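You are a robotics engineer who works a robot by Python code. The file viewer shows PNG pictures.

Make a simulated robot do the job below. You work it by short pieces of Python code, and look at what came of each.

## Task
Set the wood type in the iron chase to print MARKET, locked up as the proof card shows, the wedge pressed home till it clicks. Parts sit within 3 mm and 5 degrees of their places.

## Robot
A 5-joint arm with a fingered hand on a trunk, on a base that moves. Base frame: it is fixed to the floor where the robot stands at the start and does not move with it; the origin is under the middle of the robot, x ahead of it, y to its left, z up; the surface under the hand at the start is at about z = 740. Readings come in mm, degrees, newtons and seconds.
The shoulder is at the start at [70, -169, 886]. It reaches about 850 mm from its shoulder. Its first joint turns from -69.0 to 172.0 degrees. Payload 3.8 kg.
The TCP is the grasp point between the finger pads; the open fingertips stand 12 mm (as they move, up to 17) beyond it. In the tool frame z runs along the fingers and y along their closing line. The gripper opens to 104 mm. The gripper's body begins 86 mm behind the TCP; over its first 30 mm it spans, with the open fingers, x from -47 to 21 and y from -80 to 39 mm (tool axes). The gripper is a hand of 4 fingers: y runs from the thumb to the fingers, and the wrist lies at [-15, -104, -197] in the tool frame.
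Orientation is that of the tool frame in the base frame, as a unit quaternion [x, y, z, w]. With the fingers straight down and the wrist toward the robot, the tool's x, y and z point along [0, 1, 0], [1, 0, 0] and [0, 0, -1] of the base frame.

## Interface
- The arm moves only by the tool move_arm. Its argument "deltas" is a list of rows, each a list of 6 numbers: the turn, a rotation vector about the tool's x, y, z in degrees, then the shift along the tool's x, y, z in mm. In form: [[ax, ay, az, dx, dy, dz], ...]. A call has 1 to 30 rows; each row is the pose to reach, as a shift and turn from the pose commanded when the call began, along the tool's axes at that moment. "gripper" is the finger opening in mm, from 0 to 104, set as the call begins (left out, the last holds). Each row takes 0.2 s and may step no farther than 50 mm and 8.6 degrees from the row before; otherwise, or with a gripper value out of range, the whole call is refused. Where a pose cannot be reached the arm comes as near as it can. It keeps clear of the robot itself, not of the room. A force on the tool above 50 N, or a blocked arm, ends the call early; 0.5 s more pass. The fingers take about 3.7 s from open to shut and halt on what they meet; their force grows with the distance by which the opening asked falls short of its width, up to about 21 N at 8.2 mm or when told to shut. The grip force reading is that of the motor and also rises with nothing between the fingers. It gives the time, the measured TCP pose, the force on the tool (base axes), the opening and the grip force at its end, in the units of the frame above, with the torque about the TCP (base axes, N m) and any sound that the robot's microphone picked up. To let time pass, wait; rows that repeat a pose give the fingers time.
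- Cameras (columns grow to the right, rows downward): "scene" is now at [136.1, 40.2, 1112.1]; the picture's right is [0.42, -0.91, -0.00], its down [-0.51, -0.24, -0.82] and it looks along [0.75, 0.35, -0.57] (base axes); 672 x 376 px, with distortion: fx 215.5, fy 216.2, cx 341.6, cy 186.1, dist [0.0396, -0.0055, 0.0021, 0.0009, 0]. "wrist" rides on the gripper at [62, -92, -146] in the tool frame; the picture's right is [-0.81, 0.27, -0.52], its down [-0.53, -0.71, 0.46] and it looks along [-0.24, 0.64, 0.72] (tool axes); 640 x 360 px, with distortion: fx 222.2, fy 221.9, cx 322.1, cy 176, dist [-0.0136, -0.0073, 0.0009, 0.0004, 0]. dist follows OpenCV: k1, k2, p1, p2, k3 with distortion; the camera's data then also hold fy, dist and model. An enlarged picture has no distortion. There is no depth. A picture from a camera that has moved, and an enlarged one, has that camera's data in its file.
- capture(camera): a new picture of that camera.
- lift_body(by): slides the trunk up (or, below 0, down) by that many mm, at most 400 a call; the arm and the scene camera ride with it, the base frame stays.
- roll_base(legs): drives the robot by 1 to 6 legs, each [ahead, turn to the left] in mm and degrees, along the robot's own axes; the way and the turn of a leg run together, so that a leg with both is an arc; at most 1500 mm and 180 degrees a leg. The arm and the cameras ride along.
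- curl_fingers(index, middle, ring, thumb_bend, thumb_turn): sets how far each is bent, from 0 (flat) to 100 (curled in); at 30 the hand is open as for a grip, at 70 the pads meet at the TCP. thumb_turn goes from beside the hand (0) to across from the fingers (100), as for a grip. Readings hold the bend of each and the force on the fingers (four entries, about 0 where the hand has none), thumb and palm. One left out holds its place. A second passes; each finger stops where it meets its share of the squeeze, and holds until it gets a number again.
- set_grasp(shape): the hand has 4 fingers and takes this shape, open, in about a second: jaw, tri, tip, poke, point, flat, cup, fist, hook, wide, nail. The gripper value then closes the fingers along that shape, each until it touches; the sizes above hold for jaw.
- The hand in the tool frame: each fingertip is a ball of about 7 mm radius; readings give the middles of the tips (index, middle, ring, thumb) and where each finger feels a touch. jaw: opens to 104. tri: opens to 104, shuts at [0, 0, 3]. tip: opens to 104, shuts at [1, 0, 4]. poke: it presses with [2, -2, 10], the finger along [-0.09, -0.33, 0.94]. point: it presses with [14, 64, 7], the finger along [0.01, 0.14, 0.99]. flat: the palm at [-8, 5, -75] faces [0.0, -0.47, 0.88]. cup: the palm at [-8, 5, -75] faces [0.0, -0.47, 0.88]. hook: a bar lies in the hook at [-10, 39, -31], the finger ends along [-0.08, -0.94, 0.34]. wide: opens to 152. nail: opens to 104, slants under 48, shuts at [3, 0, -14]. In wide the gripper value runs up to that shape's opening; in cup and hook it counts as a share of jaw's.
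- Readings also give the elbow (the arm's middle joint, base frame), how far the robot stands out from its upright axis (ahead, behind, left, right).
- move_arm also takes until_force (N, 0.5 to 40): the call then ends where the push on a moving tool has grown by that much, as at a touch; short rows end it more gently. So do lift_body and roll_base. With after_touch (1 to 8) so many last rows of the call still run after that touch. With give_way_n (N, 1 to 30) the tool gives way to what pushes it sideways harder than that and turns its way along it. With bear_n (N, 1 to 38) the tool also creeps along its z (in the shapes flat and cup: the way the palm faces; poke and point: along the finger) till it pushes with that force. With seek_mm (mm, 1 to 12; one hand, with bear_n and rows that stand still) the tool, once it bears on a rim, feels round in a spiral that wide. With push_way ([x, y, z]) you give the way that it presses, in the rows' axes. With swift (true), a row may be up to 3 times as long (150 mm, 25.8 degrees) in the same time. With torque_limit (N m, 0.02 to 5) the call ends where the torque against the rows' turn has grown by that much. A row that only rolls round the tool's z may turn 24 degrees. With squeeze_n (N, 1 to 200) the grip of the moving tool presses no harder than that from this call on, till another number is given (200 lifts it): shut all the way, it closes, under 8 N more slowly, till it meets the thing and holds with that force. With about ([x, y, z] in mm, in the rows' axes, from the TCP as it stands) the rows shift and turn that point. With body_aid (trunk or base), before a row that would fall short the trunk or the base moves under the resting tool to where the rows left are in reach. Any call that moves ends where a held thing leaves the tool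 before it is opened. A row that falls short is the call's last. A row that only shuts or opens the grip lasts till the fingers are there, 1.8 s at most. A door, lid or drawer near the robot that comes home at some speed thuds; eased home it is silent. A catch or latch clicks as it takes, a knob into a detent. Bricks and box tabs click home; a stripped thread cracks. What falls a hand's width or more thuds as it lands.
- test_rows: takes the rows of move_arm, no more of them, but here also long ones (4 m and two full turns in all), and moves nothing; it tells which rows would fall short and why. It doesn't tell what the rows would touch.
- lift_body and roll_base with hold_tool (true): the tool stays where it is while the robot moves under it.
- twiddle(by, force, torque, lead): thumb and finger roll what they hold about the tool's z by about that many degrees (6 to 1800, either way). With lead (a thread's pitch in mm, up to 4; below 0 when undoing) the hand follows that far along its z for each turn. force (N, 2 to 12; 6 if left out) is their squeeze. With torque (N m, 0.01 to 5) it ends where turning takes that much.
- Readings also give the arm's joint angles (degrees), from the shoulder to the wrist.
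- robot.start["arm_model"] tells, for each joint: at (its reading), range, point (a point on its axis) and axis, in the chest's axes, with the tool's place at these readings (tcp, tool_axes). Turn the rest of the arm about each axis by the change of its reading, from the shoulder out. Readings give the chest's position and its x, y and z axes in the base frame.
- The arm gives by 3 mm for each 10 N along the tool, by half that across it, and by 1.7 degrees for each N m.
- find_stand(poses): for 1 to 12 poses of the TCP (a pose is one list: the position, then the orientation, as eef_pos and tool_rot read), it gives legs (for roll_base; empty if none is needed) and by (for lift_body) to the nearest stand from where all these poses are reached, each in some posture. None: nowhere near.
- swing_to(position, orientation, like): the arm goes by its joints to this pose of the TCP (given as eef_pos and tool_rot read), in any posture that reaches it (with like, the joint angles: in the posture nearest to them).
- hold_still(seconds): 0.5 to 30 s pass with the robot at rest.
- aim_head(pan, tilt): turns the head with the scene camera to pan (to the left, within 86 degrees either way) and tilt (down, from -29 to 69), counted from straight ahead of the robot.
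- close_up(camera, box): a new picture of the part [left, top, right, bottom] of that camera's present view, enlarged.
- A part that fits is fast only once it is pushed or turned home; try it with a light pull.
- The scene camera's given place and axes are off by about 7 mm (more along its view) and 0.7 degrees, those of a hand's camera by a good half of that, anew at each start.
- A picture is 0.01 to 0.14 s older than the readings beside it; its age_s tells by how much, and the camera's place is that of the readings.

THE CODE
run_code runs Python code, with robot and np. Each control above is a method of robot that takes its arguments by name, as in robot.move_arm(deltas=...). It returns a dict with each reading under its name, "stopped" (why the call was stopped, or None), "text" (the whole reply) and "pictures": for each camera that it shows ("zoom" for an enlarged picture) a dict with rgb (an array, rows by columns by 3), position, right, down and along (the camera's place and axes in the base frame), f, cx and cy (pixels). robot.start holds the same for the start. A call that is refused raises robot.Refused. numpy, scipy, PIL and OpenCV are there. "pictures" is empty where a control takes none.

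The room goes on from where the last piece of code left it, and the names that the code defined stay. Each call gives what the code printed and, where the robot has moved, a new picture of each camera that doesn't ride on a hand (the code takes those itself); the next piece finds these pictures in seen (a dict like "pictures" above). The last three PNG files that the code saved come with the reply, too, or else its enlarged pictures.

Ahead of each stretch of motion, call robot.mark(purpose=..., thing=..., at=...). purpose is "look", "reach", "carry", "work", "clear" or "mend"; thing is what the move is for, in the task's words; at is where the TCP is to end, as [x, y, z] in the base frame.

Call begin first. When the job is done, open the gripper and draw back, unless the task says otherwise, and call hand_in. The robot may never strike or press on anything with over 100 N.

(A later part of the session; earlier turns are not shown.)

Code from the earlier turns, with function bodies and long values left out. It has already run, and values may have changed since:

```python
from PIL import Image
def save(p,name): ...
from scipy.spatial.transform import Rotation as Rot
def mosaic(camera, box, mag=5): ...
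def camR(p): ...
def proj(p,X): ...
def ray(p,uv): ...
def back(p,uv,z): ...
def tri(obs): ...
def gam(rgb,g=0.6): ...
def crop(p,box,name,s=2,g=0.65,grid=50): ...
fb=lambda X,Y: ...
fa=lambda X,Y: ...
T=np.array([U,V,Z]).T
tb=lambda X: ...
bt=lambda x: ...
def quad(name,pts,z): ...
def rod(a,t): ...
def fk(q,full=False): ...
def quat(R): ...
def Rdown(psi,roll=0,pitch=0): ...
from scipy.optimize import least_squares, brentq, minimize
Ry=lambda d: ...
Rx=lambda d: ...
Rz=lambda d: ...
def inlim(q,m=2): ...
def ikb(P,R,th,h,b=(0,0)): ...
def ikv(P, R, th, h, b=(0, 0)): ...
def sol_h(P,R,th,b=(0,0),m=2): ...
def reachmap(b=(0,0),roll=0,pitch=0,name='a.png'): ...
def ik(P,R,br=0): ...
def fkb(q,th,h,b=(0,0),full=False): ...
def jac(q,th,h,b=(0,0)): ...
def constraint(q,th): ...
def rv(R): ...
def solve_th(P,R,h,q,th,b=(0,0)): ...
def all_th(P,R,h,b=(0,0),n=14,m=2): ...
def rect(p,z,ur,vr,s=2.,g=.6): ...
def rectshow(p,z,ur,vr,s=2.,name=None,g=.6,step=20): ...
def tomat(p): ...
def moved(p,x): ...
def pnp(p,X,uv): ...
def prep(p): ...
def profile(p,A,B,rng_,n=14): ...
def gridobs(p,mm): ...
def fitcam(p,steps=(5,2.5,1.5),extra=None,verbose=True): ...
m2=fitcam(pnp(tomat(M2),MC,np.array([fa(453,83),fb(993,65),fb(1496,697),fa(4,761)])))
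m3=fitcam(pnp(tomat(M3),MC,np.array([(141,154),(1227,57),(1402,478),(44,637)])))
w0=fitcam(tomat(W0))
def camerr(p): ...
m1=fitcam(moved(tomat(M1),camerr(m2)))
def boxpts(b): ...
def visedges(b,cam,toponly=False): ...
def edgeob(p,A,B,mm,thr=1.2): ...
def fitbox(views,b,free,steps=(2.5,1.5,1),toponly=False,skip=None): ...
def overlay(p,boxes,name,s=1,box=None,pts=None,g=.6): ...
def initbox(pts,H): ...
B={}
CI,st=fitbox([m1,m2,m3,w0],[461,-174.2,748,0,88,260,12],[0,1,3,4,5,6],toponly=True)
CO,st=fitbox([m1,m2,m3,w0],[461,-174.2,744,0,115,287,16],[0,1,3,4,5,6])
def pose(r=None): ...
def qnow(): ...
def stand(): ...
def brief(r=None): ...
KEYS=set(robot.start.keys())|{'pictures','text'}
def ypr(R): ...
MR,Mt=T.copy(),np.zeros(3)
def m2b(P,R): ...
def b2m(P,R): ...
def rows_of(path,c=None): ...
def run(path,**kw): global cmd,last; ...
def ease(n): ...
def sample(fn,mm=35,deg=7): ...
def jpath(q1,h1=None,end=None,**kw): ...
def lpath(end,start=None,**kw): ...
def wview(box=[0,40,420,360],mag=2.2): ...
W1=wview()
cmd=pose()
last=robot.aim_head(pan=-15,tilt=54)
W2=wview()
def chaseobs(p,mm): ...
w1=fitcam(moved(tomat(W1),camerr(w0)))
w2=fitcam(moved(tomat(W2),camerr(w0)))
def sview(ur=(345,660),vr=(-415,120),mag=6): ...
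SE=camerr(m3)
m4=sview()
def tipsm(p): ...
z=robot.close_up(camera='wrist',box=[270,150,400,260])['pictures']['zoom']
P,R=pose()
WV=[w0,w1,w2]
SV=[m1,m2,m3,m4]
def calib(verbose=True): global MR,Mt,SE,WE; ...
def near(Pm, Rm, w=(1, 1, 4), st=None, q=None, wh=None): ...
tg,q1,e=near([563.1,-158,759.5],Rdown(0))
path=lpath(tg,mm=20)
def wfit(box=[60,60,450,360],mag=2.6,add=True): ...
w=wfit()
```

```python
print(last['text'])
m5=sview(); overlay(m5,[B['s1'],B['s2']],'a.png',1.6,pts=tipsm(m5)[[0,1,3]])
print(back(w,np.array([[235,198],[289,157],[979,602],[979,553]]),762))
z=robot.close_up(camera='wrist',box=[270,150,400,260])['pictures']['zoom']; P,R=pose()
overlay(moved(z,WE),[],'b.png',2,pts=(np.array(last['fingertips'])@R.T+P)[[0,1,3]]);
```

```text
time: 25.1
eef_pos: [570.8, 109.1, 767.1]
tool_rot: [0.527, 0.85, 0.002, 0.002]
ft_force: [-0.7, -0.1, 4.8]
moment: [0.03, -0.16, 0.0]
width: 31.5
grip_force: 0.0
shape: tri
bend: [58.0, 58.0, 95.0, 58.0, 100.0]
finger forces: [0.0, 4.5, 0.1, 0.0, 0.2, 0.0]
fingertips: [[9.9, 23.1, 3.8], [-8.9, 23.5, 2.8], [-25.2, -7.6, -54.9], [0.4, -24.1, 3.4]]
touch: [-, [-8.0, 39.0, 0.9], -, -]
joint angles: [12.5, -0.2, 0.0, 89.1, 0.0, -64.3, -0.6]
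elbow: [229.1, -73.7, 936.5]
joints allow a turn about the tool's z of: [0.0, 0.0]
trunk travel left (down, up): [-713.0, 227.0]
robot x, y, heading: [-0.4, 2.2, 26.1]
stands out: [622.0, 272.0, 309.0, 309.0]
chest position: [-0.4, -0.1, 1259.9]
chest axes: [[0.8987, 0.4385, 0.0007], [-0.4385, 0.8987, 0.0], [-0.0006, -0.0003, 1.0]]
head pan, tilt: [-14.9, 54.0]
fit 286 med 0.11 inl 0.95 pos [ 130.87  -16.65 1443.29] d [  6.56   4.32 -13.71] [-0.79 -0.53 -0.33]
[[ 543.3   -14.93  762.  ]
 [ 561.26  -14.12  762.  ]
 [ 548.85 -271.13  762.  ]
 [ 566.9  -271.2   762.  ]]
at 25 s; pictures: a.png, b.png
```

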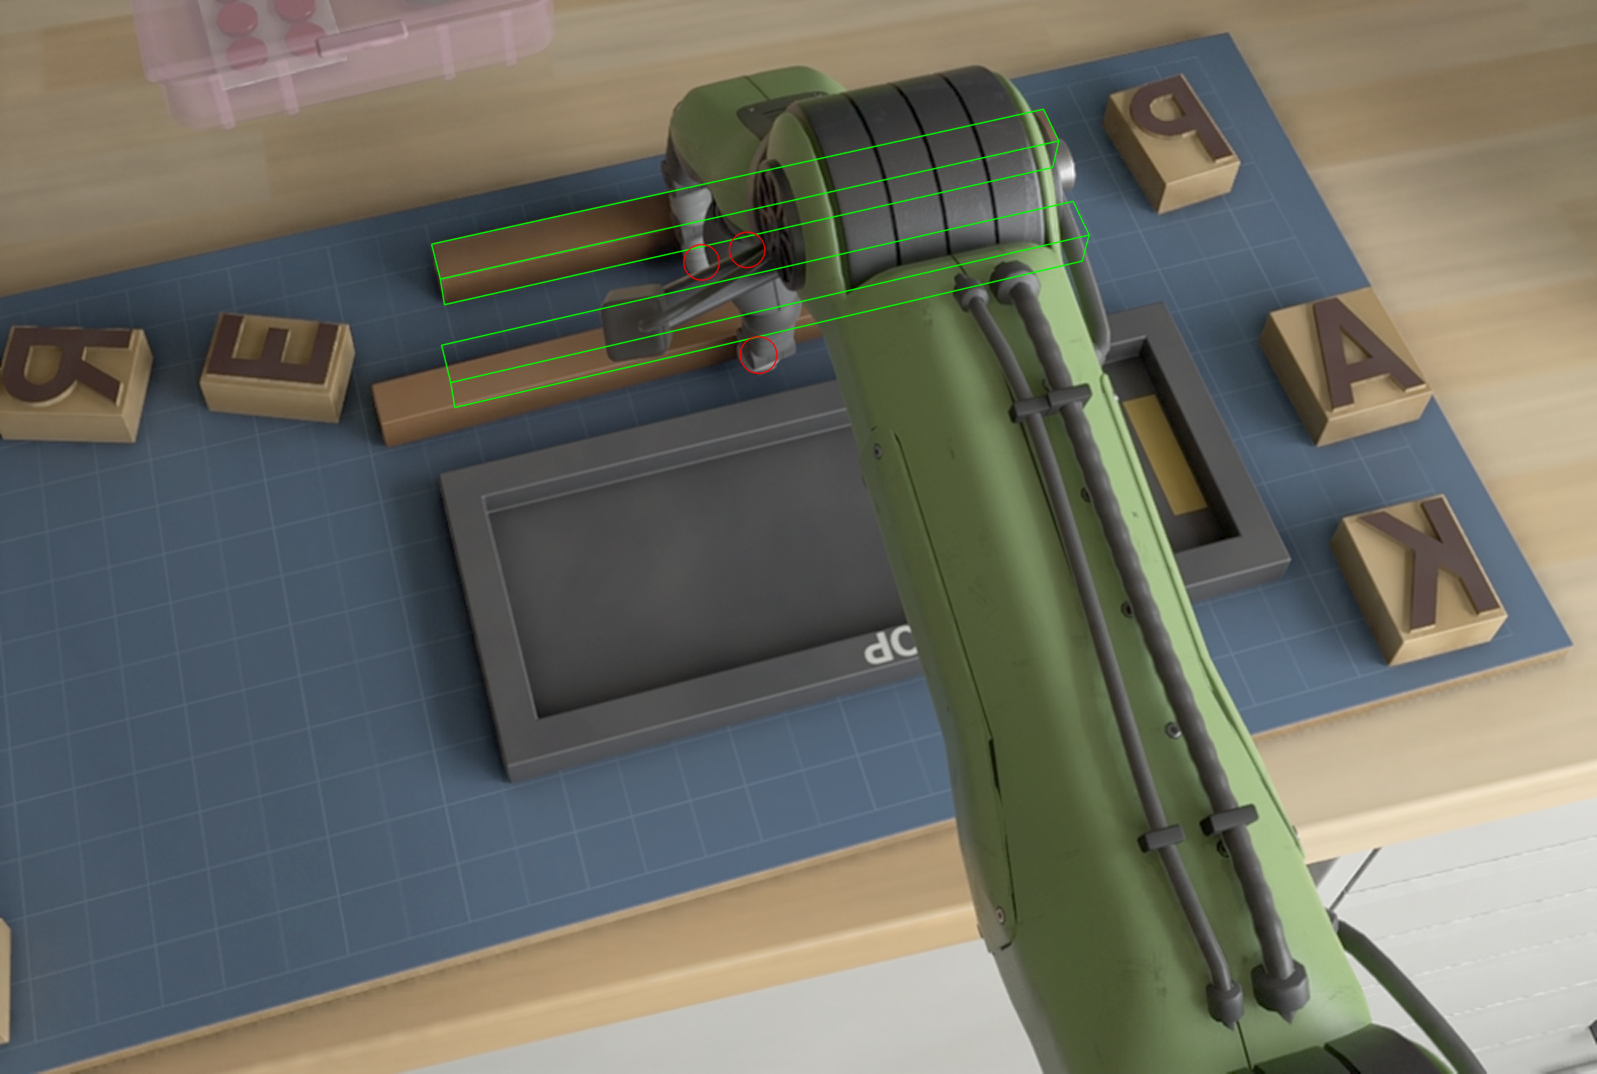

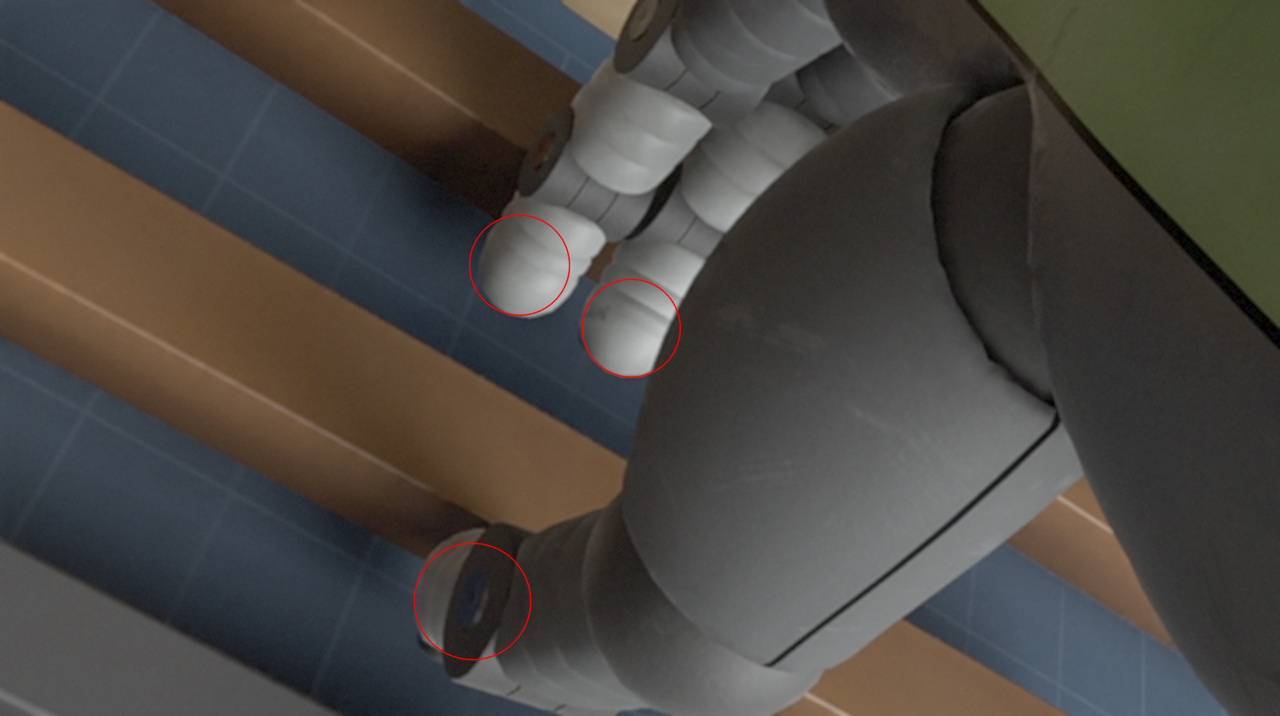

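```python
B['s1'],st=fitbox([w,m5],[555.1,-142.8,744,1.25,17.3,257.4,18],[0,1,3]); print(B['s1'],st)
SV.append(m5); calib()
robot.mark(purpose='reach',thing='first strip',at=[float(x) for x in m2b(np.array([555.5,-158.5,758.5]),Rdown(0))[0]])
a=near([560.5,-158.5,763],Rdown(0))[0]; b_=near([556.5,-158.5,762],Rdown(0))[0]; c=near([555.5,-158.5,758.5],Rdown(0))[0]
run([a,b_,c])
run([c],gripper=0,squeeze_n=12)
w=wfit(); overlay(w,[B['s1'],B['s2'],CI],'a.png',1);
```

```text
[ 555.3  -142.49  744.      1.13   17.3   257.4    18.  ] (146, 0.73)
calib [-2.65  1.57  5.28  0.03] WE [ 2.26  0.96 -6.77 -0.06  0.07  0.2 ] SE [-6.45  3.27  8.06  0.71  0.67 -0.12] rms 0.67
off [-0.26 -0.63 -0.28] [ 0.04 -0.05  0.12] ["joints allow a turn about the tool's z of: [0.0, 0.0]"]
t 26.2 stop None | mat [ 555.24 -159.13  758.22] ypr [-0.13 -0.16  0.04] q [ 11.2  -0.2  90.2 -64.5  -0.6] th -0.5 h 1259.9 b (0.4, 0.8) 
   F [ 0.05 -1.03 -0.2 ] w 30.5 g 0.0 ff [0.0, 0.0, 0.0, 0.0, 0.0, 0.0] tips [[9.9, 23.1, 3.8], [-9.3, 23.9, 4.5], [-25.2, -7.6, -54.9], [0.4, -24.1, 3.4]] {"joints allow a turn about the tool's z of": [0.0, 0.0]}
off [-0.08 -0.72 -0.28] [ 0.04 -0.05  0.12] ['mean force: [0.02, -0.13, -0.08]', 'touch: [[9.5, 7.6, 3.8], [-7.7, 7.7, 4.3], -, [0.8, -10.5, 2.9]]', "joints allow a turn about the tool's z of: [0.0, 0.0]"]
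t 27.7 stop None | mat [ 555.42 -159.22  758.22] ypr [-0.13 -0.16  0.04] q [ 11.3  -0.2  90.2 -64.5  -0.6] th -0.5 h 1259.9 b (0.4, 0.8) 
   F [-0.89 -0.22 -0.2 ] w 12.4 g 12.0 ff [6.5, 5.3, 0.1, 0.1, 11.8, 0.0] tips [[8.4, 12.4, 4.1], [-7.8, 14.2, 3.8], [-24.6, -6.8, -60.3], [-0.8, -14.9, 3.1]] {'mean force': [0.02, -0.13, -0.08], 'touch': [[9.5, 7.6, 3.8], [-7.7, 7.7, 4.3], None, [0.8, -10.5, 2.9]], "joints allow a turn about the tool's z of": [0.0, 0.0]}
fit 47 med 0.16 inl 0.98 pos [457.7  -96.25 908.96] d [-2.46 -1.24 -0.34] [ 0.17 -0.02 -0.14]
at 28 s; pictures: scene, a.png
```

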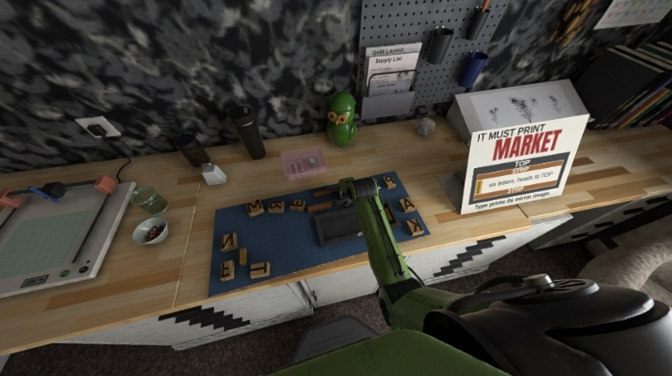

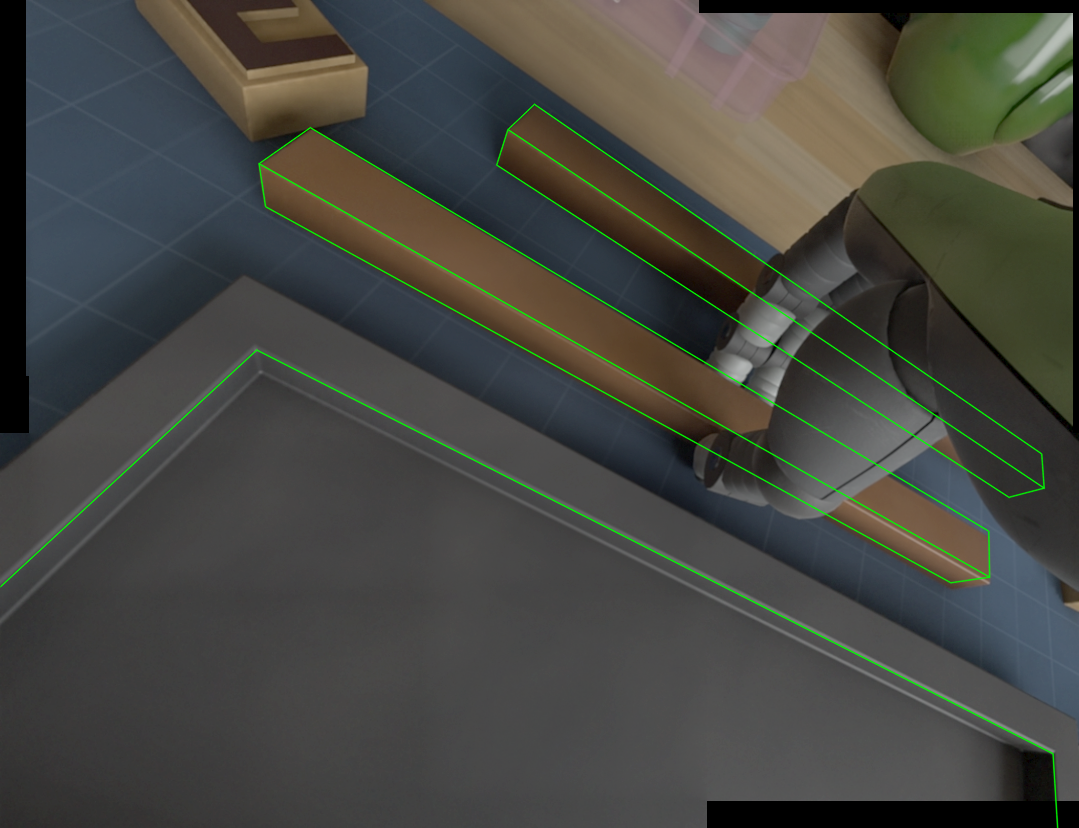

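```python
def boxR(b): return Rz(b[3])@(Rot.from_rotvec(np.radians([b[7],b[8],0])).as_matrix() if len(b)>7 else np.eye(3))
def mkbox(P,R,dims):
    yaw=np.degrees(np.arctan2(R[1,0]-R[0,1],R[0,0]+R[1,1])); r=rv(Rz(yaw).T@R); return np.r_[P,yaw,dims,r[:2]]
def incam(b,w): return camR(w).T@(b[:3]-w['position']),camR(w).T@boxR(b),b[4:7]
def fromcam(hc,w): return mkbox(camR(w)@hc[0]+w['position'],camR(w)@hc[1],hc[2])
def toolfor(b,goal,base=None):
    P,R=b2m(*(base or cmd)); D=boxR(goal)@boxR(b).T; return np.array(goal[:3])+D@(P-b[:3]),D@R
hb,st=fitbox([w],B['s1'],[0,1,3]); print(hb,st); HC=incam(hb,w)
Pm,Rm=toolfor(hb,[495.6,-174.3,756,0]); print(Pm,ypr(Rm))
th,h,b=stand()
for s in all_th(*m2b(Pm,Rm),h,b): print(s[:5],s[5]-26.5)
for t_ in (-8,-10,-12,-14):
    print(t_,near(Pm,Rm,st=(26.5+t_,h,b))[2],[ (v,near([610.5,v,760],Rdown(0),st=(26.5+t_,h,b))[2][1].round(1),near([427,v+2.5,772],Rdown(0),st=(26.5+t_,h,b))[2][1].round(1)) for v in (-180,-190,-200)])
```

```text
[ 554.14 -142.68  744.      0.67   17.3   257.4    18.  ] (75, 0.83)
[ 496.78 -190.13  770.5 ] [-0.67 -0.1   0.  ]
[-49.84  67.71 115.77 -49.01  97.15] 36.562625285026286
[  6.18  -6.17  98.96 -68.63 -10.38] -9.632308527077413
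-8 [ 0.1  -0.58  0.02  0.  ] [(-180, np.float64(0.7), np.float64(-0.6)), (-190, np.float64(-0.2), np.float64(-1.7)), (-200, np.float64(-1.2), np.float64(-2.8))]
-10 [-0.03  0.13 -0.01  0.  ] [(-180, np.float64(1.4), np.float64(-0.0)), (-190, np.float64(0.5), np.float64(-1.1)), (-200, np.float64(-0.4), np.float64(-2.3))]
-12 [-0.21  0.82 -0.03  0.  ] [(-180, np.float64(2.1), np.float64(0.5)), (-190, np.float64(1.2), np.float64(-0.6)), (-200, np.float64(0.3), np.float64(-1.6))]
-14 [-0.44  1.49 -0.06  0.  ] [(-180, np.float64(2.8), np.float64(1.0)), (-190, np.float64(1.9), np.float64(-0.0)), (-200, np.float64(1.0), np.float64(-1.1))]
at 28 s; pictures: none, as the robot has not moved
```

```python
def at(Pm): return [round(float(x),1) for x in m2b(np.array(Pm,float),np.eye(3))[0]]
def turn_to(tht,ahead=0):
    global last,cmd
    last=robot.roll_base(legs=[[ahead,float(26.5+tht-stand()[0])]]); cmd=pose()
    print([l for l in last['text'].split('\n') if l.split(':')[0] not in KEYS]); brief()
def chain(fns,mm=35,deg=7):
    # one smooth run through several path pieces
    L=[]
    for fn in fns:
        pp=[fn(s) for s in np.linspace(0,1,9)]; L.append(sum(max(np.linalg.norm(a[0]-b[0])/mm,np.linalg.norm(rv(a[1].T@b[1]))/deg) for a,b in zip(pp[:-1],pp[1:]))*getattr(fn,'slow',1)+1e-6)
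    c=np.r_[0,np.cumsum(L)]/sum(L)
    def F(s):
        i=min(np.searchsorted(c,s,side='right')-1,len(fns)-1); return fns[i]((s-c[i])/(c[i+1]-c[i]))
    return sample(F,mm,deg)
def lin(a,b,slow=1):
    fn=lambda s:(a[0]+s*(b[0]-a[0]),a[1]@Rot.from_rotvec(np.radians(s*rv(a[1].T@b[1]))).as_matrix()); fn.slow=slow; return fn
def jnt(q0,q1,a=None,e=None,st=None,dh=0):
    th,h,b=st or stand(); Pa,Ra=fkb(q0,th,h,b); Pb,Rb=fkb(q1,th,h+dh,b); a=a or (Pa,Ra); e=e or (Pb,Rb)
    def fn(s):
        P,R=fkb(q0+s*(q1-q0),th,h+s*dh,b)
        return P+(1-s)*(a[0]-Pa)+s*(e[0]-Pb),R@Rot.from_rotvec(np.radians((1-s)*rv(Ra.T@a[1])+s*rv(Rb.T@e[1]))).as_matrix()
    return fn
KEYS|={"joints allow a turn about the tool's z of"}
robot.mark(purpose='carry',thing='first strip',at=at(Pm))
up,qa,_=near([553,-158.5,790],Rdown(0)); _,qb,e=near([491,-190.1,792],Rm,st=(26.5-9.7,h,b)); print(qb,e)
run(chain([lin(cmd,up,2),jnt(qa,qb,up)],mm=30))
turn_to(-9.7)
w=wfit(); hb,st=fitbox([w],fromcam(HC,w),[0,1,2,3,7,8],steps=(4,2,1)); print(fromcam(HC,w),hb,st)
overlay(w,[hb,B['s2'],CI],'a.png',1);
```

```text
[  5.97  -6.42 103.6  -73.06 -10.47] [-0.04  0.19 -0.01  0.  ]
off [-0.51 -1.71 -1.08] [-0.07 -0.29 -0.25] ['touch: [[9.7, 8.1, 3.7], [-8.3, 8.4, 4.2], -, [0.4, -9.8, 3.1]]']
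t 29.2 stop None | mat [ 514.51 -111.3   790.92] ypr [ 8.8  -0.2  -0.11] q [  6.1  -6.3 103.4 -73.  -10.8] th -0.5 h 1259.9 b (0.1, 0.8) 
   F [-0.22 -0.   -0.2 ] w 12.4 g 12.1 ff [6.3, 5.4, 0.0, 0.0, 11.6, 0.0] tips [[8.4, 12.4, 4.1], [-9.6, 12.6, 3.0], [-25.4, -4.8, -66.9], [-0.8, -14.9, 3.1]] {'touch': [[9.7, 8.1, 3.7], [-8.3, 8.4, 4.2], None, [0.4, -9.8, 3.1]]}
['touch: [[7.9, 8.1, 4.6], [-9.2, 8.3, 4.0], -, [0.3, -10.5, 2.7]]']
t 30.4 stop None | mat [ 489.7  -192.57  792.02] ypr [-0.7   0.04  0.16] q [  6.1  -6.3 103.3 -73.1 -10.5] th -9.9 h 1259.9 b (0.4, 0.8) 
   F [-0.18  0.54 -0.5 ] w 11.4 g 12.0 ff [6.0, 5.3, 0.1, 0.1, 11.2, 0.0] tips [[8.4, 12.4, 4.1], [-9.6, 12.6, 3.0], [-25.4, -4.8, -66.9], [-0.8, -14.9, 3.1]] {'touch': [[7.9, 8.1, 4.6], [-9.2, 8.3, 4.0], None, [0.3, -10.5, 2.7]]}
fit 106 med 0.19 inl 0.85 pos [ 395.23 -129.06  943.18] d [-1.1  -2.19  0.88] [ 0.08  0.23 -0.24]
[ 490.56 -176.68  777.42   -0.11   17.3   257.4    18.      0.03    0.13] [ 489.46 -177.86  777.15    0.74   17.3   257.4    18.     -1.43    1.96] (79, 0.95)
at 30 s; pictures: scene, a.png
```

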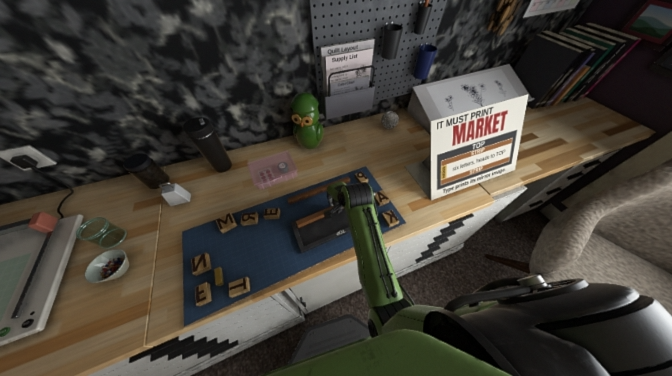

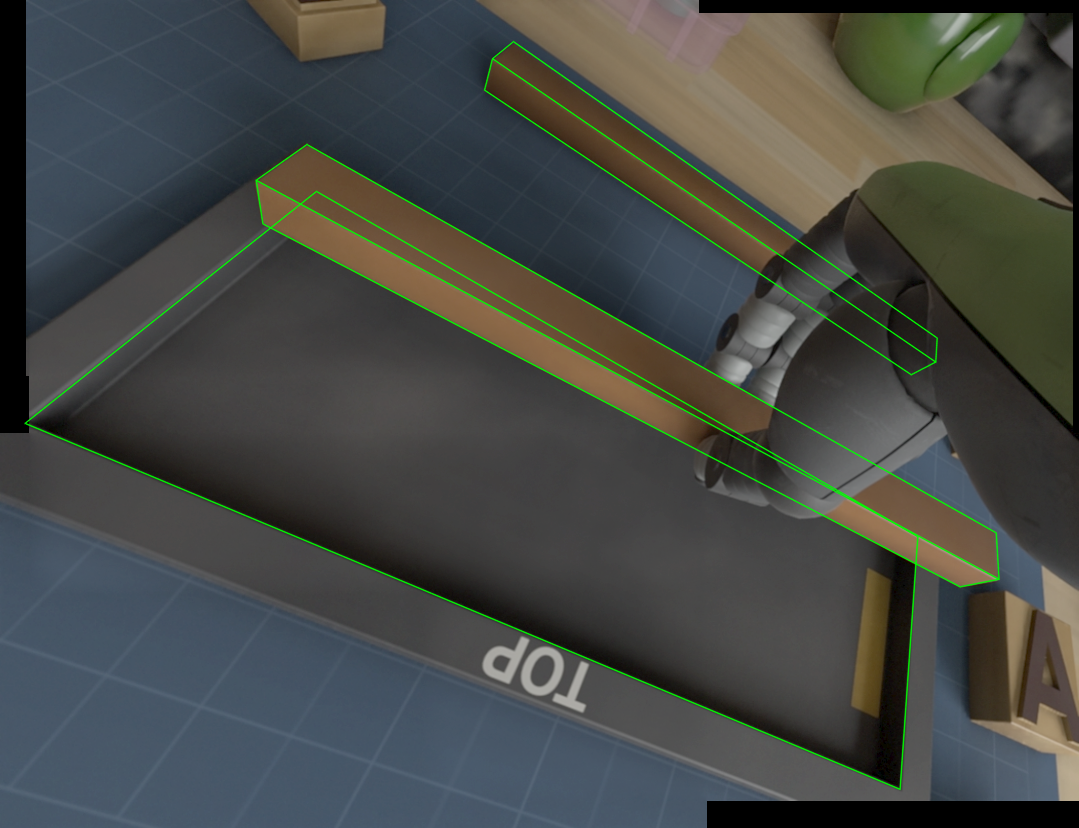

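```python
ms=sview(vr=(-415,60)); hb,st=fitbox([w,ms],hb,[0,1,2,3,7,8],steps=(2,1)); print(hb,st); HC=incam(hb,w)
Pm,Rm=toolfor(hb,[493.5,-174.3,757,0]); print(Pm,ypr(Rm))
print(near(Pm,Rm)[1:],near(Pm,Rm,wh=.02)[1:],near(Pm,Rm,w=(.2,1,1))[1:])
print(robot.test_rows(deltas=rows_of([m2b(Pm,Rm)]))['text'])
overlay(ms,[hb,B['s2'],CI],'a.png',1.4);
```

```text
fit 260 med 0.16 inl 0.95 pos [ 127.68  -37.06 1443.2 ] d [  7.38   4.26 -13.7 ] [-0.9  -0.39 -0.34]
[ 489.5  -177.52  776.97    0.62   17.3   257.4    18.     -1.68    2.07] (148, 0.79)
[ 493.   -189.79  771.59] [-1.29  1.77 -1.87]
(array([  4.66,  -6.47, 100.39, -66.99, -10.13]), array([ 0.31, -1.62,  0.07,  0.  ])) (array([  6.06,  -6.82, 106.45, -74.41,  -9.93]), array([  0.21,  -1.17,   0.05, -37.92])) (array([  6.58,  -6.24,  99.16, -70.74,  -9.03]), array([ 3.35, -0.8 ,  0.5 ,  0.  ]))
would fall short: row 1 (row 1: the arm can't take that pose from this posture; short by 10.0 mm and 2.0 degrees; the last pose is in reach with the trunk moved by -100.0 mm; with body_aid the robot looks for a place from which the rows are in reach)
fingertips at the last pose, as now bent (base frame): [[531.0, 64.0, 773.0], [539.0, 48.0, 772.0], [529.0, 23.0, 841.0], [510.0, 44.0, 773.0]]
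at 30 s; pictures: scene, a.png
```

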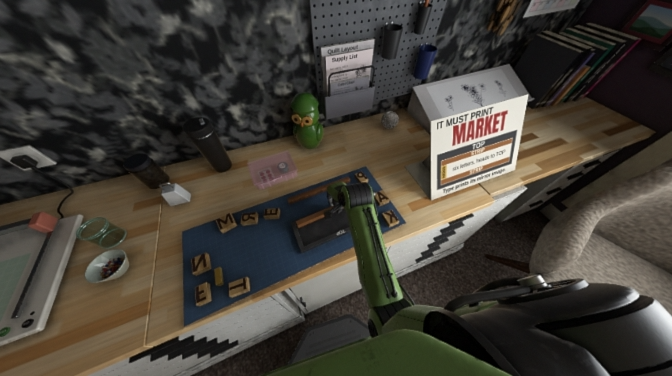

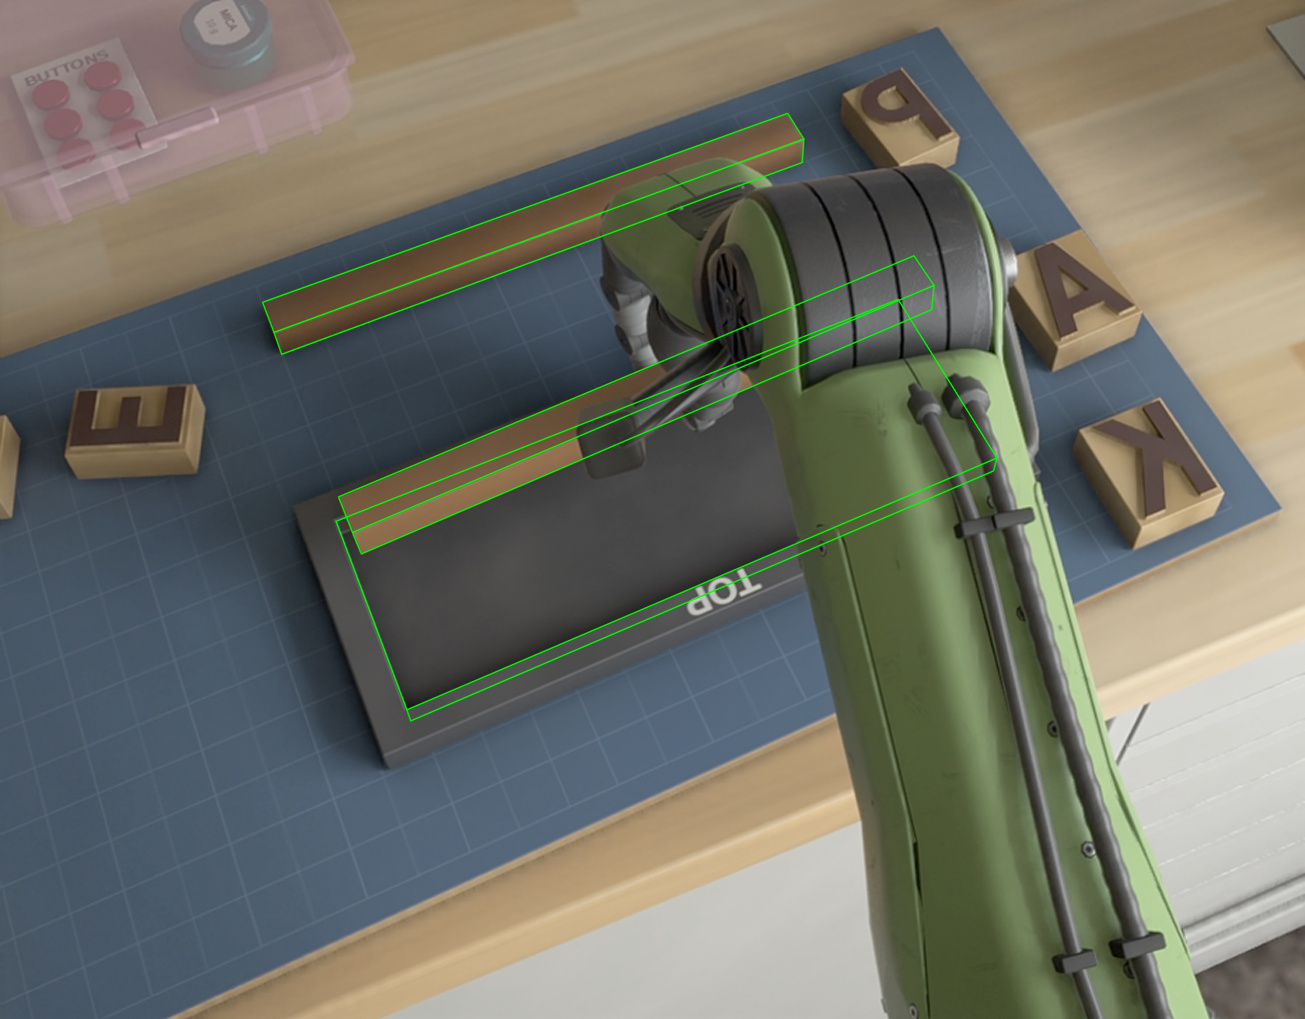

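```python
turn_to(-14.2)
tg,q1,e=near(Pm+[0,0,5.5],Rm,w=(.3,1,2)); print(q1,e)
mid=near(Pm+[-2,-3,13],Rm,w=(.3,1,2))[0]
run(chain([lin(cmd,mid),lin(mid,tg,3)],mm=15))
def held(steps=(3,1.5,1),free=[0,1,2,3,7,8],show=True,extra=[]):
    global w,hb,HC
    w=wfit(); hb,st=fitbox([w],fromcam(HC,w),free,steps=steps); print('pred',fromcam(HC,w),'\nheld',hb,st); HC=incam(hb,w)
    if show: overlay(w,[hb,CI]+extra,'a.png',1)
held(); print(boxpts(hb)[:4])
```

```text
['touch: [[7.7, 7.7, 3.9], [-9.3, 7.5, 3.9], -, [-0.1, -9.5, 3.3]]']
t 31.4 stop None | mat [ 474.6  -229.97  790.32] ypr [-5.18 -0.16  0.03] q [  6.1  -6.3 103.3 -73.  -10.5] th -14.3 h 1259.9 b (0.5, 1.3) 
   F [-0.13 -0.04  0.8 ] w 11.2 g 11.6 ff [6.0, 5.3, 0.1, 0.0, 11.1, 0.1] tips [[8.4, 12.4, 4.1], [-9.6, 12.6, 3.0], [-25.4, -4.8, -66.9], [-0.8, -14.9, 3.1]] {'touch': [[7.7, 7.7, 3.9], [-9.3, 7.5, 3.9], None, [-0.1, -9.5, 3.3]]}
[  6.44 -10.92  98.44 -67.71 -14.85] [ 0.28 -0.09  0.01  0.  ]
off [-5.18 -9.67  9.13] [ 0.53 -0.35  0.71] ['touch: [[8.8, 7.2, 5.1], [-9.0, 8.0, 4.4], -, [-0.1, -10.5, 2.9]]', "out of reach, approached as far as the arm can: row 4 (row 4: the arm would meet the robot's body; short by 8.0 mm and 1.0 degrees)"]
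t 32.5 stop None | mat [ 487.82 -199.46  786.22] ypr [-2.02  1.35 -1.04] q [  6.8  -9.9 100.4 -70.4 -13.8] th -14.2 h 1259.9 b (0.4, 0.8) 
   F [ 0.76 -1.39 -0.7 ] w 11.2 g 12.1 ff [6.0, 5.2, 0.1, 0.0, 11.2, 0.0] tips [[8.4, 12.4, 4.1], [-9.6, 12.6, 3.0], [-25.4, -4.8, -66.9], [-0.8, -14.9, 3.1]] {'touch': [[8.8, 7.2, 5.1], [-9.0, 8.0, 4.4], None, [-0.1, -10.5, 2.9]], 'out of reach, approached as far as the arm can': "row 4 (row 4: the arm would meet the robot's body; short by 8.0 mm and 1.0 degrees)"}
fit 99 med 0.23 inl 0.94 pos [ 392.12 -137.6   938.08] d [-0.82 -3.03  0.28] [ 0.1   0.22 -0.2 ]
pred [ 488.49 -183.99  772.62   -0.64   17.3   257.4    18.     -0.31    0.85] 
held [ 488.38 -184.37  772.76   -0.23   17.3   257.4    18.     -0.01    0.6 ] (80, 0.91)
[[ 497.55  -55.71  772.64]
 [ 496.5  -313.11  772.69]
 [ 479.21 -313.04  772.87]
 [ 480.25  -55.64  772.82]]
at 33 s; pictures: scene, a.png
```

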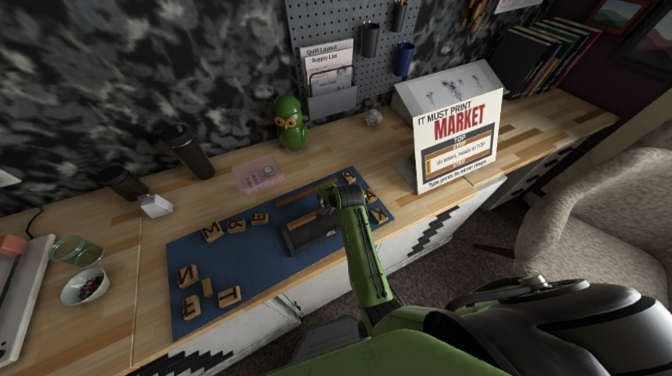

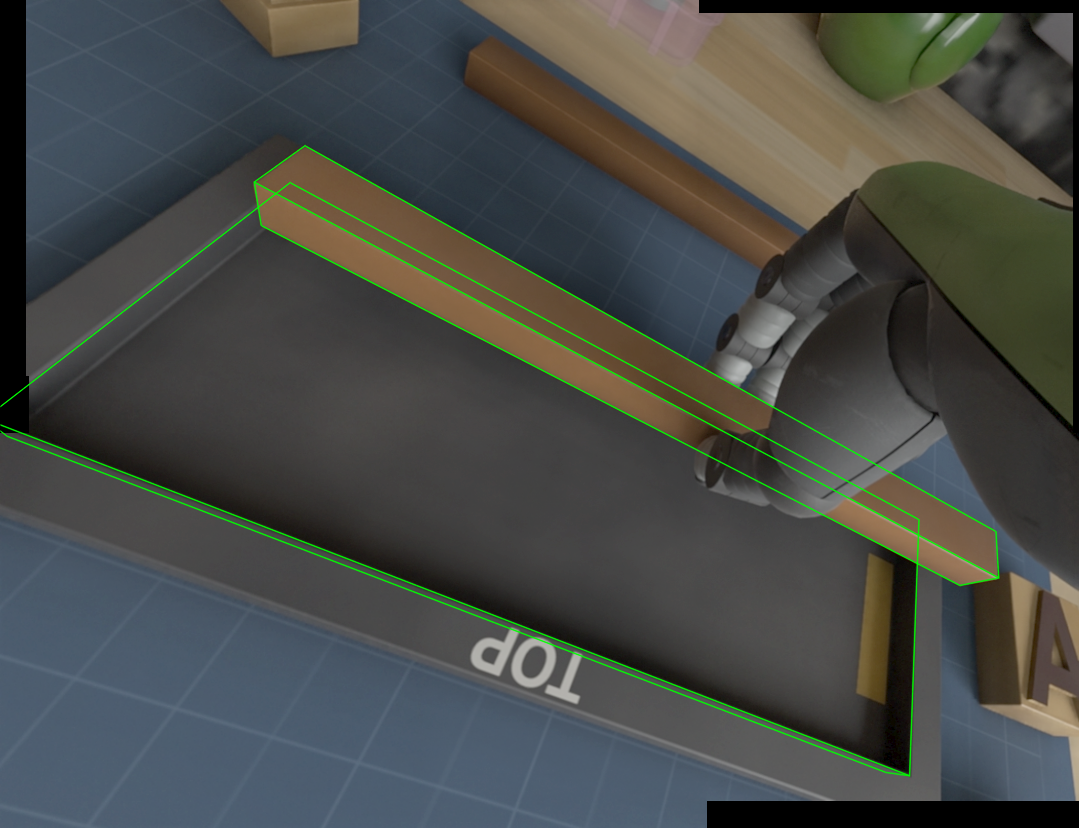

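```python
def test(path,c=None):
    t=robot.test_rows(deltas=rows_of(path,c))['text'].split('\n')[0]; return t
def go(path,**kw):
    t=test(path)
    if not t.startswith('every row'): raise RuntimeError(t)
    return run(path,**kw)
Pm,Rm=toolfor(hb,[493.5,-174.3,762.5,0]); print(Pm,ypr(Rm))
turn_to(-12.2)
tg,q1,e=near(Pm,Rm,w=(.3,1,2)); print(q1,e)
go(lpath(tg,mm=6))
held(); print(boxpts(hb)[:4])
```

```text
[ 492.86 -189.39  775.95] [-1.78  1.38 -1.64]
['touch: [[8.0, 7.4, 3.0], [-9.2, 7.7, 4.5], -, [0.0, -9.5, 3.3]]']
t 33.2 stop None | mat [ 495.64 -181.79  786.42] ypr [-0.02  1.43 -1.  ] q [  6.7  -9.9 100.4 -70.3 -13.8] th -12.3 h 1259.3 b (0.4, 0.3) 
   F [-0.13  0.4  -1.  ] w 11.2 g 12.4 ff [5.9, 5.2, 0.0, 0.0, 11.1, 0.1] tips [[8.4, 12.4, 4.1], [-9.6, 12.6, 3.0], [-25.4, -4.8, -66.9], [-0.8, -14.9, 3.1]] {'touch': [[8.0, 7.4, 3.0], [-9.2, 7.7, 4.5], None, [0.0, -9.5, 3.3]]}
[  5.64  -9.02  99.7  -67.62 -12.21] [-0.04  0.02 -0.    0.  ]
off [-1.6  -2.29 -1.04] [ 0.   -0.19 -0.01] ['touch: [[7.9, 7.6, 4.5], [-9.1, 8.5, 3.9], -, [0.1, -10.3, 3.2]]']
t 34.3 stop None | mat [ 491.26 -191.68  774.92] ypr [-1.76  1.21 -1.68] q [  5.5  -8.9  99.5 -67.2 -12.3] th -12.3 h 1259.3 b (0.3, -0.2) 
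   F [-0.    0.22  0.3 ] w 11.2 g 12.4 ff [5.8, 5.3, 0.2, 0.0, 11.2, 0.1] tips [[8.4, 12.4, 4.1], [-9.6, 12.6, 3.0], [-25.4, -4.8, -66.9], [-0.8, -14.9, 3.1]] {'touch': [[7.9, 7.6, 4.5], [-9.1, 8.5, 3.9], None, [0.1, -10.3, 3.2]]}
fit 89 med 0.15 inl 0.92 pos [ 393.23 -128.76  925.5 ] d [-0.42 -1.66  1.  ] [ 0.27  0.25 -0.24]
pred [ 491.85 -176.05  761.53   -0.07   17.3   257.4    18.     -0.17   -0.04] 
held [ 491.86 -175.99  761.52   -0.07   17.3   257.4    18.     -0.21    0.01] (79, 0.92)
[[ 500.66  -47.3   761.05]
 [ 500.36 -304.7   761.98]
 [ 483.06 -304.67  761.99]
 [ 483.36  -47.28  761.05]]
at 34 s; pictures: scene, a.png
```

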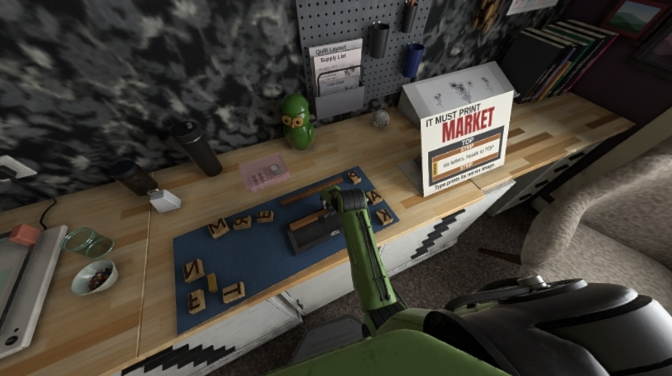

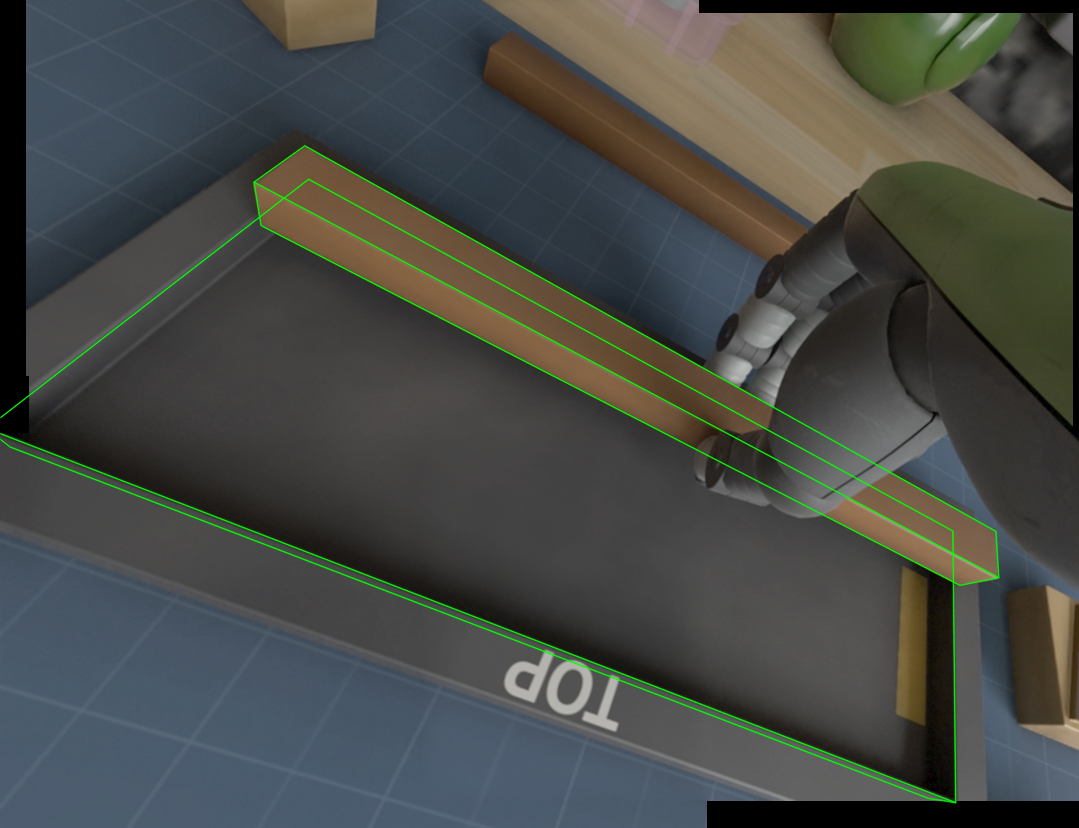

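```python
def rel(d,dyaw=0,w=(.3,1,2),base=None,**kw):
    P,R=b2m(*(base or cmd)); return near(P+d,Rz(dyaw)@R,w=w,**kw)[0]
path=[rel([1.8,1.7,0])]+[rel([2,1.7,-z]) for z in (1.5,3,4.5,6,7,8)]
go(path,until_force=2.5)
held(); print(boxpts(hb)[:4])
```

```text
off [-0.16 -2.24  2.96] [-0.1  -0.2   0.25] ['touch: [[7.8, 7.6, 4.3], [-10.6, 8.5, 5.5], -, [-0.2, -9.9, 3.3]]', "stopped in row 7: the force on the tool changed by as much as was asked; the commanded pose now lies on the row's line, as far along as the tool got"]
t 36.1 stop stopped in row 7: the force on the tool changed by as much as was asked; the commanded pose now lies on the row's line, as far along as the tool got | mat [ 494.7  -189.93  770.92] ypr [-2.01  1.3  -2.02] q [  5.6  -9.1  98.6 -66.1 -12.1] th -12.3 h 1260.4 b (-0.6, -0.0) 
   F [-0.63 -0.13  1.8 ] w 10.7 g 12.2 ff [6.0, 7.3, 0.0, 0.0, 11.6, 0.1] tips [[9.2, 12.0, 3.8], [-9.1, 13.3, 3.7], [-25.4, -4.8, -66.9], [-0.8, -14.9, 3.1]] {'touch': [[7.8, 7.6, 4.3], [-10.6, 8.5, 5.5], None, [-0.2, -9.9, 3.3]], 'stopped in row 7': "the force on the tool changed by as much as was asked; the commanded pose now lies on the row's line, as far along as the tool got"}
fit 84 med 0.16 inl 0.89 pos [ 394.41 -126.86  921.46] d [-1.16 -0.48 -0.84] [ 0.18  0.08 -0.26]
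pred [ 494.07 -173.7   757.97   -0.15   17.3   257.4    18.      0.02   -0.31] 
held [ 493.87 -173.37  758.17    0.05   17.3   257.4    18.      1.28    0.22] (79, 0.94)
[[ 502.41  -44.7   761.02]
 [ 502.63 -302.03  755.27]
 [ 485.33 -302.05  755.33]
 [ 485.11  -44.71  761.08]]
at 36 s; pictures: scene, a.png
```

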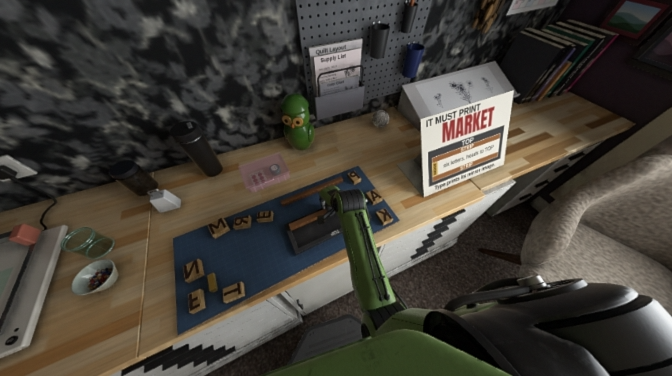

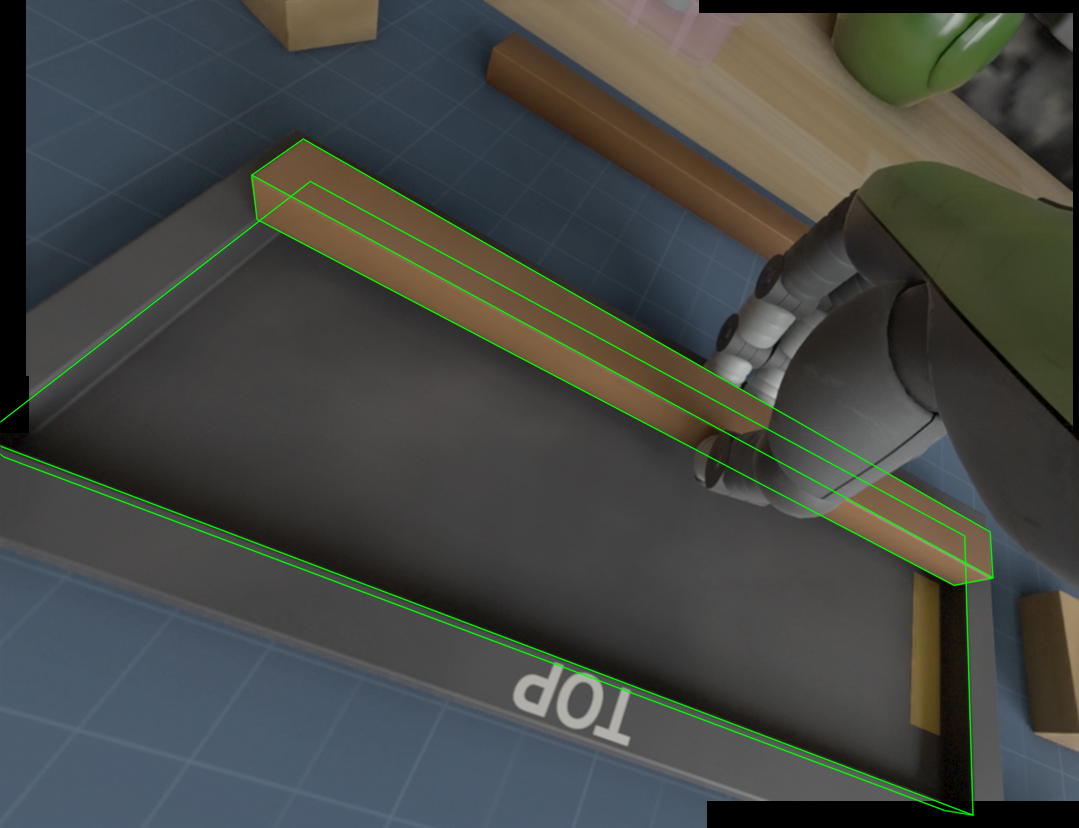

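```python
def wzoom(X,half=30,name=None,boxes=[],s=1):
    # enlarged wrist picture round a mat point, with the last fitted camera
    p=dict(w); p.update(f=222.2,fy=221.9,cx=322.1,cy=176.,dist=[-0.0136,-0.0073,0.0009,0.0004,0]); u,v=proj(p,np.array(X,float))
    u=np.clip(u,half*16/9,640-half*16/9); v=np.clip(v,half,360-half)
    z=robot.close_up(camera='wrist',box=[int(u-half*16/9),int(v-half),int(u+half*16/9),int(v+half)])['pictures']['zoom']
    for k in('position','right','down','along'): z[k]=w[k]
    z['im']=overlay(z,boxes,name,s,g=.5); return z
base=near(b2m(*path[-1])[0]*[1,1,0]+[0,0,771.0],b2m(*path[-1])[1],w=(.3,1,2))[0]; cmd=base
go([rel([.7,-.8,0]),rel([1.4,-1.6,0])],until_force=3)
held(); print(boxpts(hb)[:4])
Image.fromarray(np.hstack([wzoom([490,-46,760])['im'],wzoom([485,-302,758])['im']])).save('b.png')
```

```text
off [-0.84 -0.77  0.42] [-0.37 -0.09  0.24] ['touch: [[7.7, 7.9, 4.0], [-8.4, 9.1, 5.4], -, [-0.4, -9.7, 2.8]]']
t 37.0 stop None | mat [ 495.42 -190.07  771.42] ypr [-2.01  1.3  -2.02] q [  5.9  -8.9  98.3 -66.2 -12. ] th -12.3 h 1260.4 b (-0.5, 0.1) 
   F [-1.03  0.18 -0.1 ] w 10.6 g 12.0 ff [5.8, 6.6, 0.0, 0.0, 11.6, 0.1] tips [[9.2, 12.0, 3.8], [-8.2, 13.0, 5.1], [-25.4, -4.8, -66.9], [-0.8, -14.9, 3.1]] {'touch': [[7.7, 7.9, 4.0], [-8.4, 9.1, 5.4], None, [-0.4, -9.7, 2.8]]}
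fit 81 med 0.13 inl 0.9 pos [ 396.03 -127.97  921.82] d [-0.57 -2.08 -0.78] [ 0.14  0.03 -0.17]
pred [ 495.32 -174.75  758.48   -0.     17.3   257.4    18.      1.2     0.31] 
held [ 495.31 -174.66  758.48   -0.08   17.3   257.4    18.      1.32    0.41] (79, 0.94)
[[ 504.16  -46.    761.39]
 [ 503.76 -303.33  755.44]
 [ 486.46 -303.31  755.57]
 [ 486.86  -45.98  761.52]]
at 37 s; pictures: scene, a.png, b.png
```

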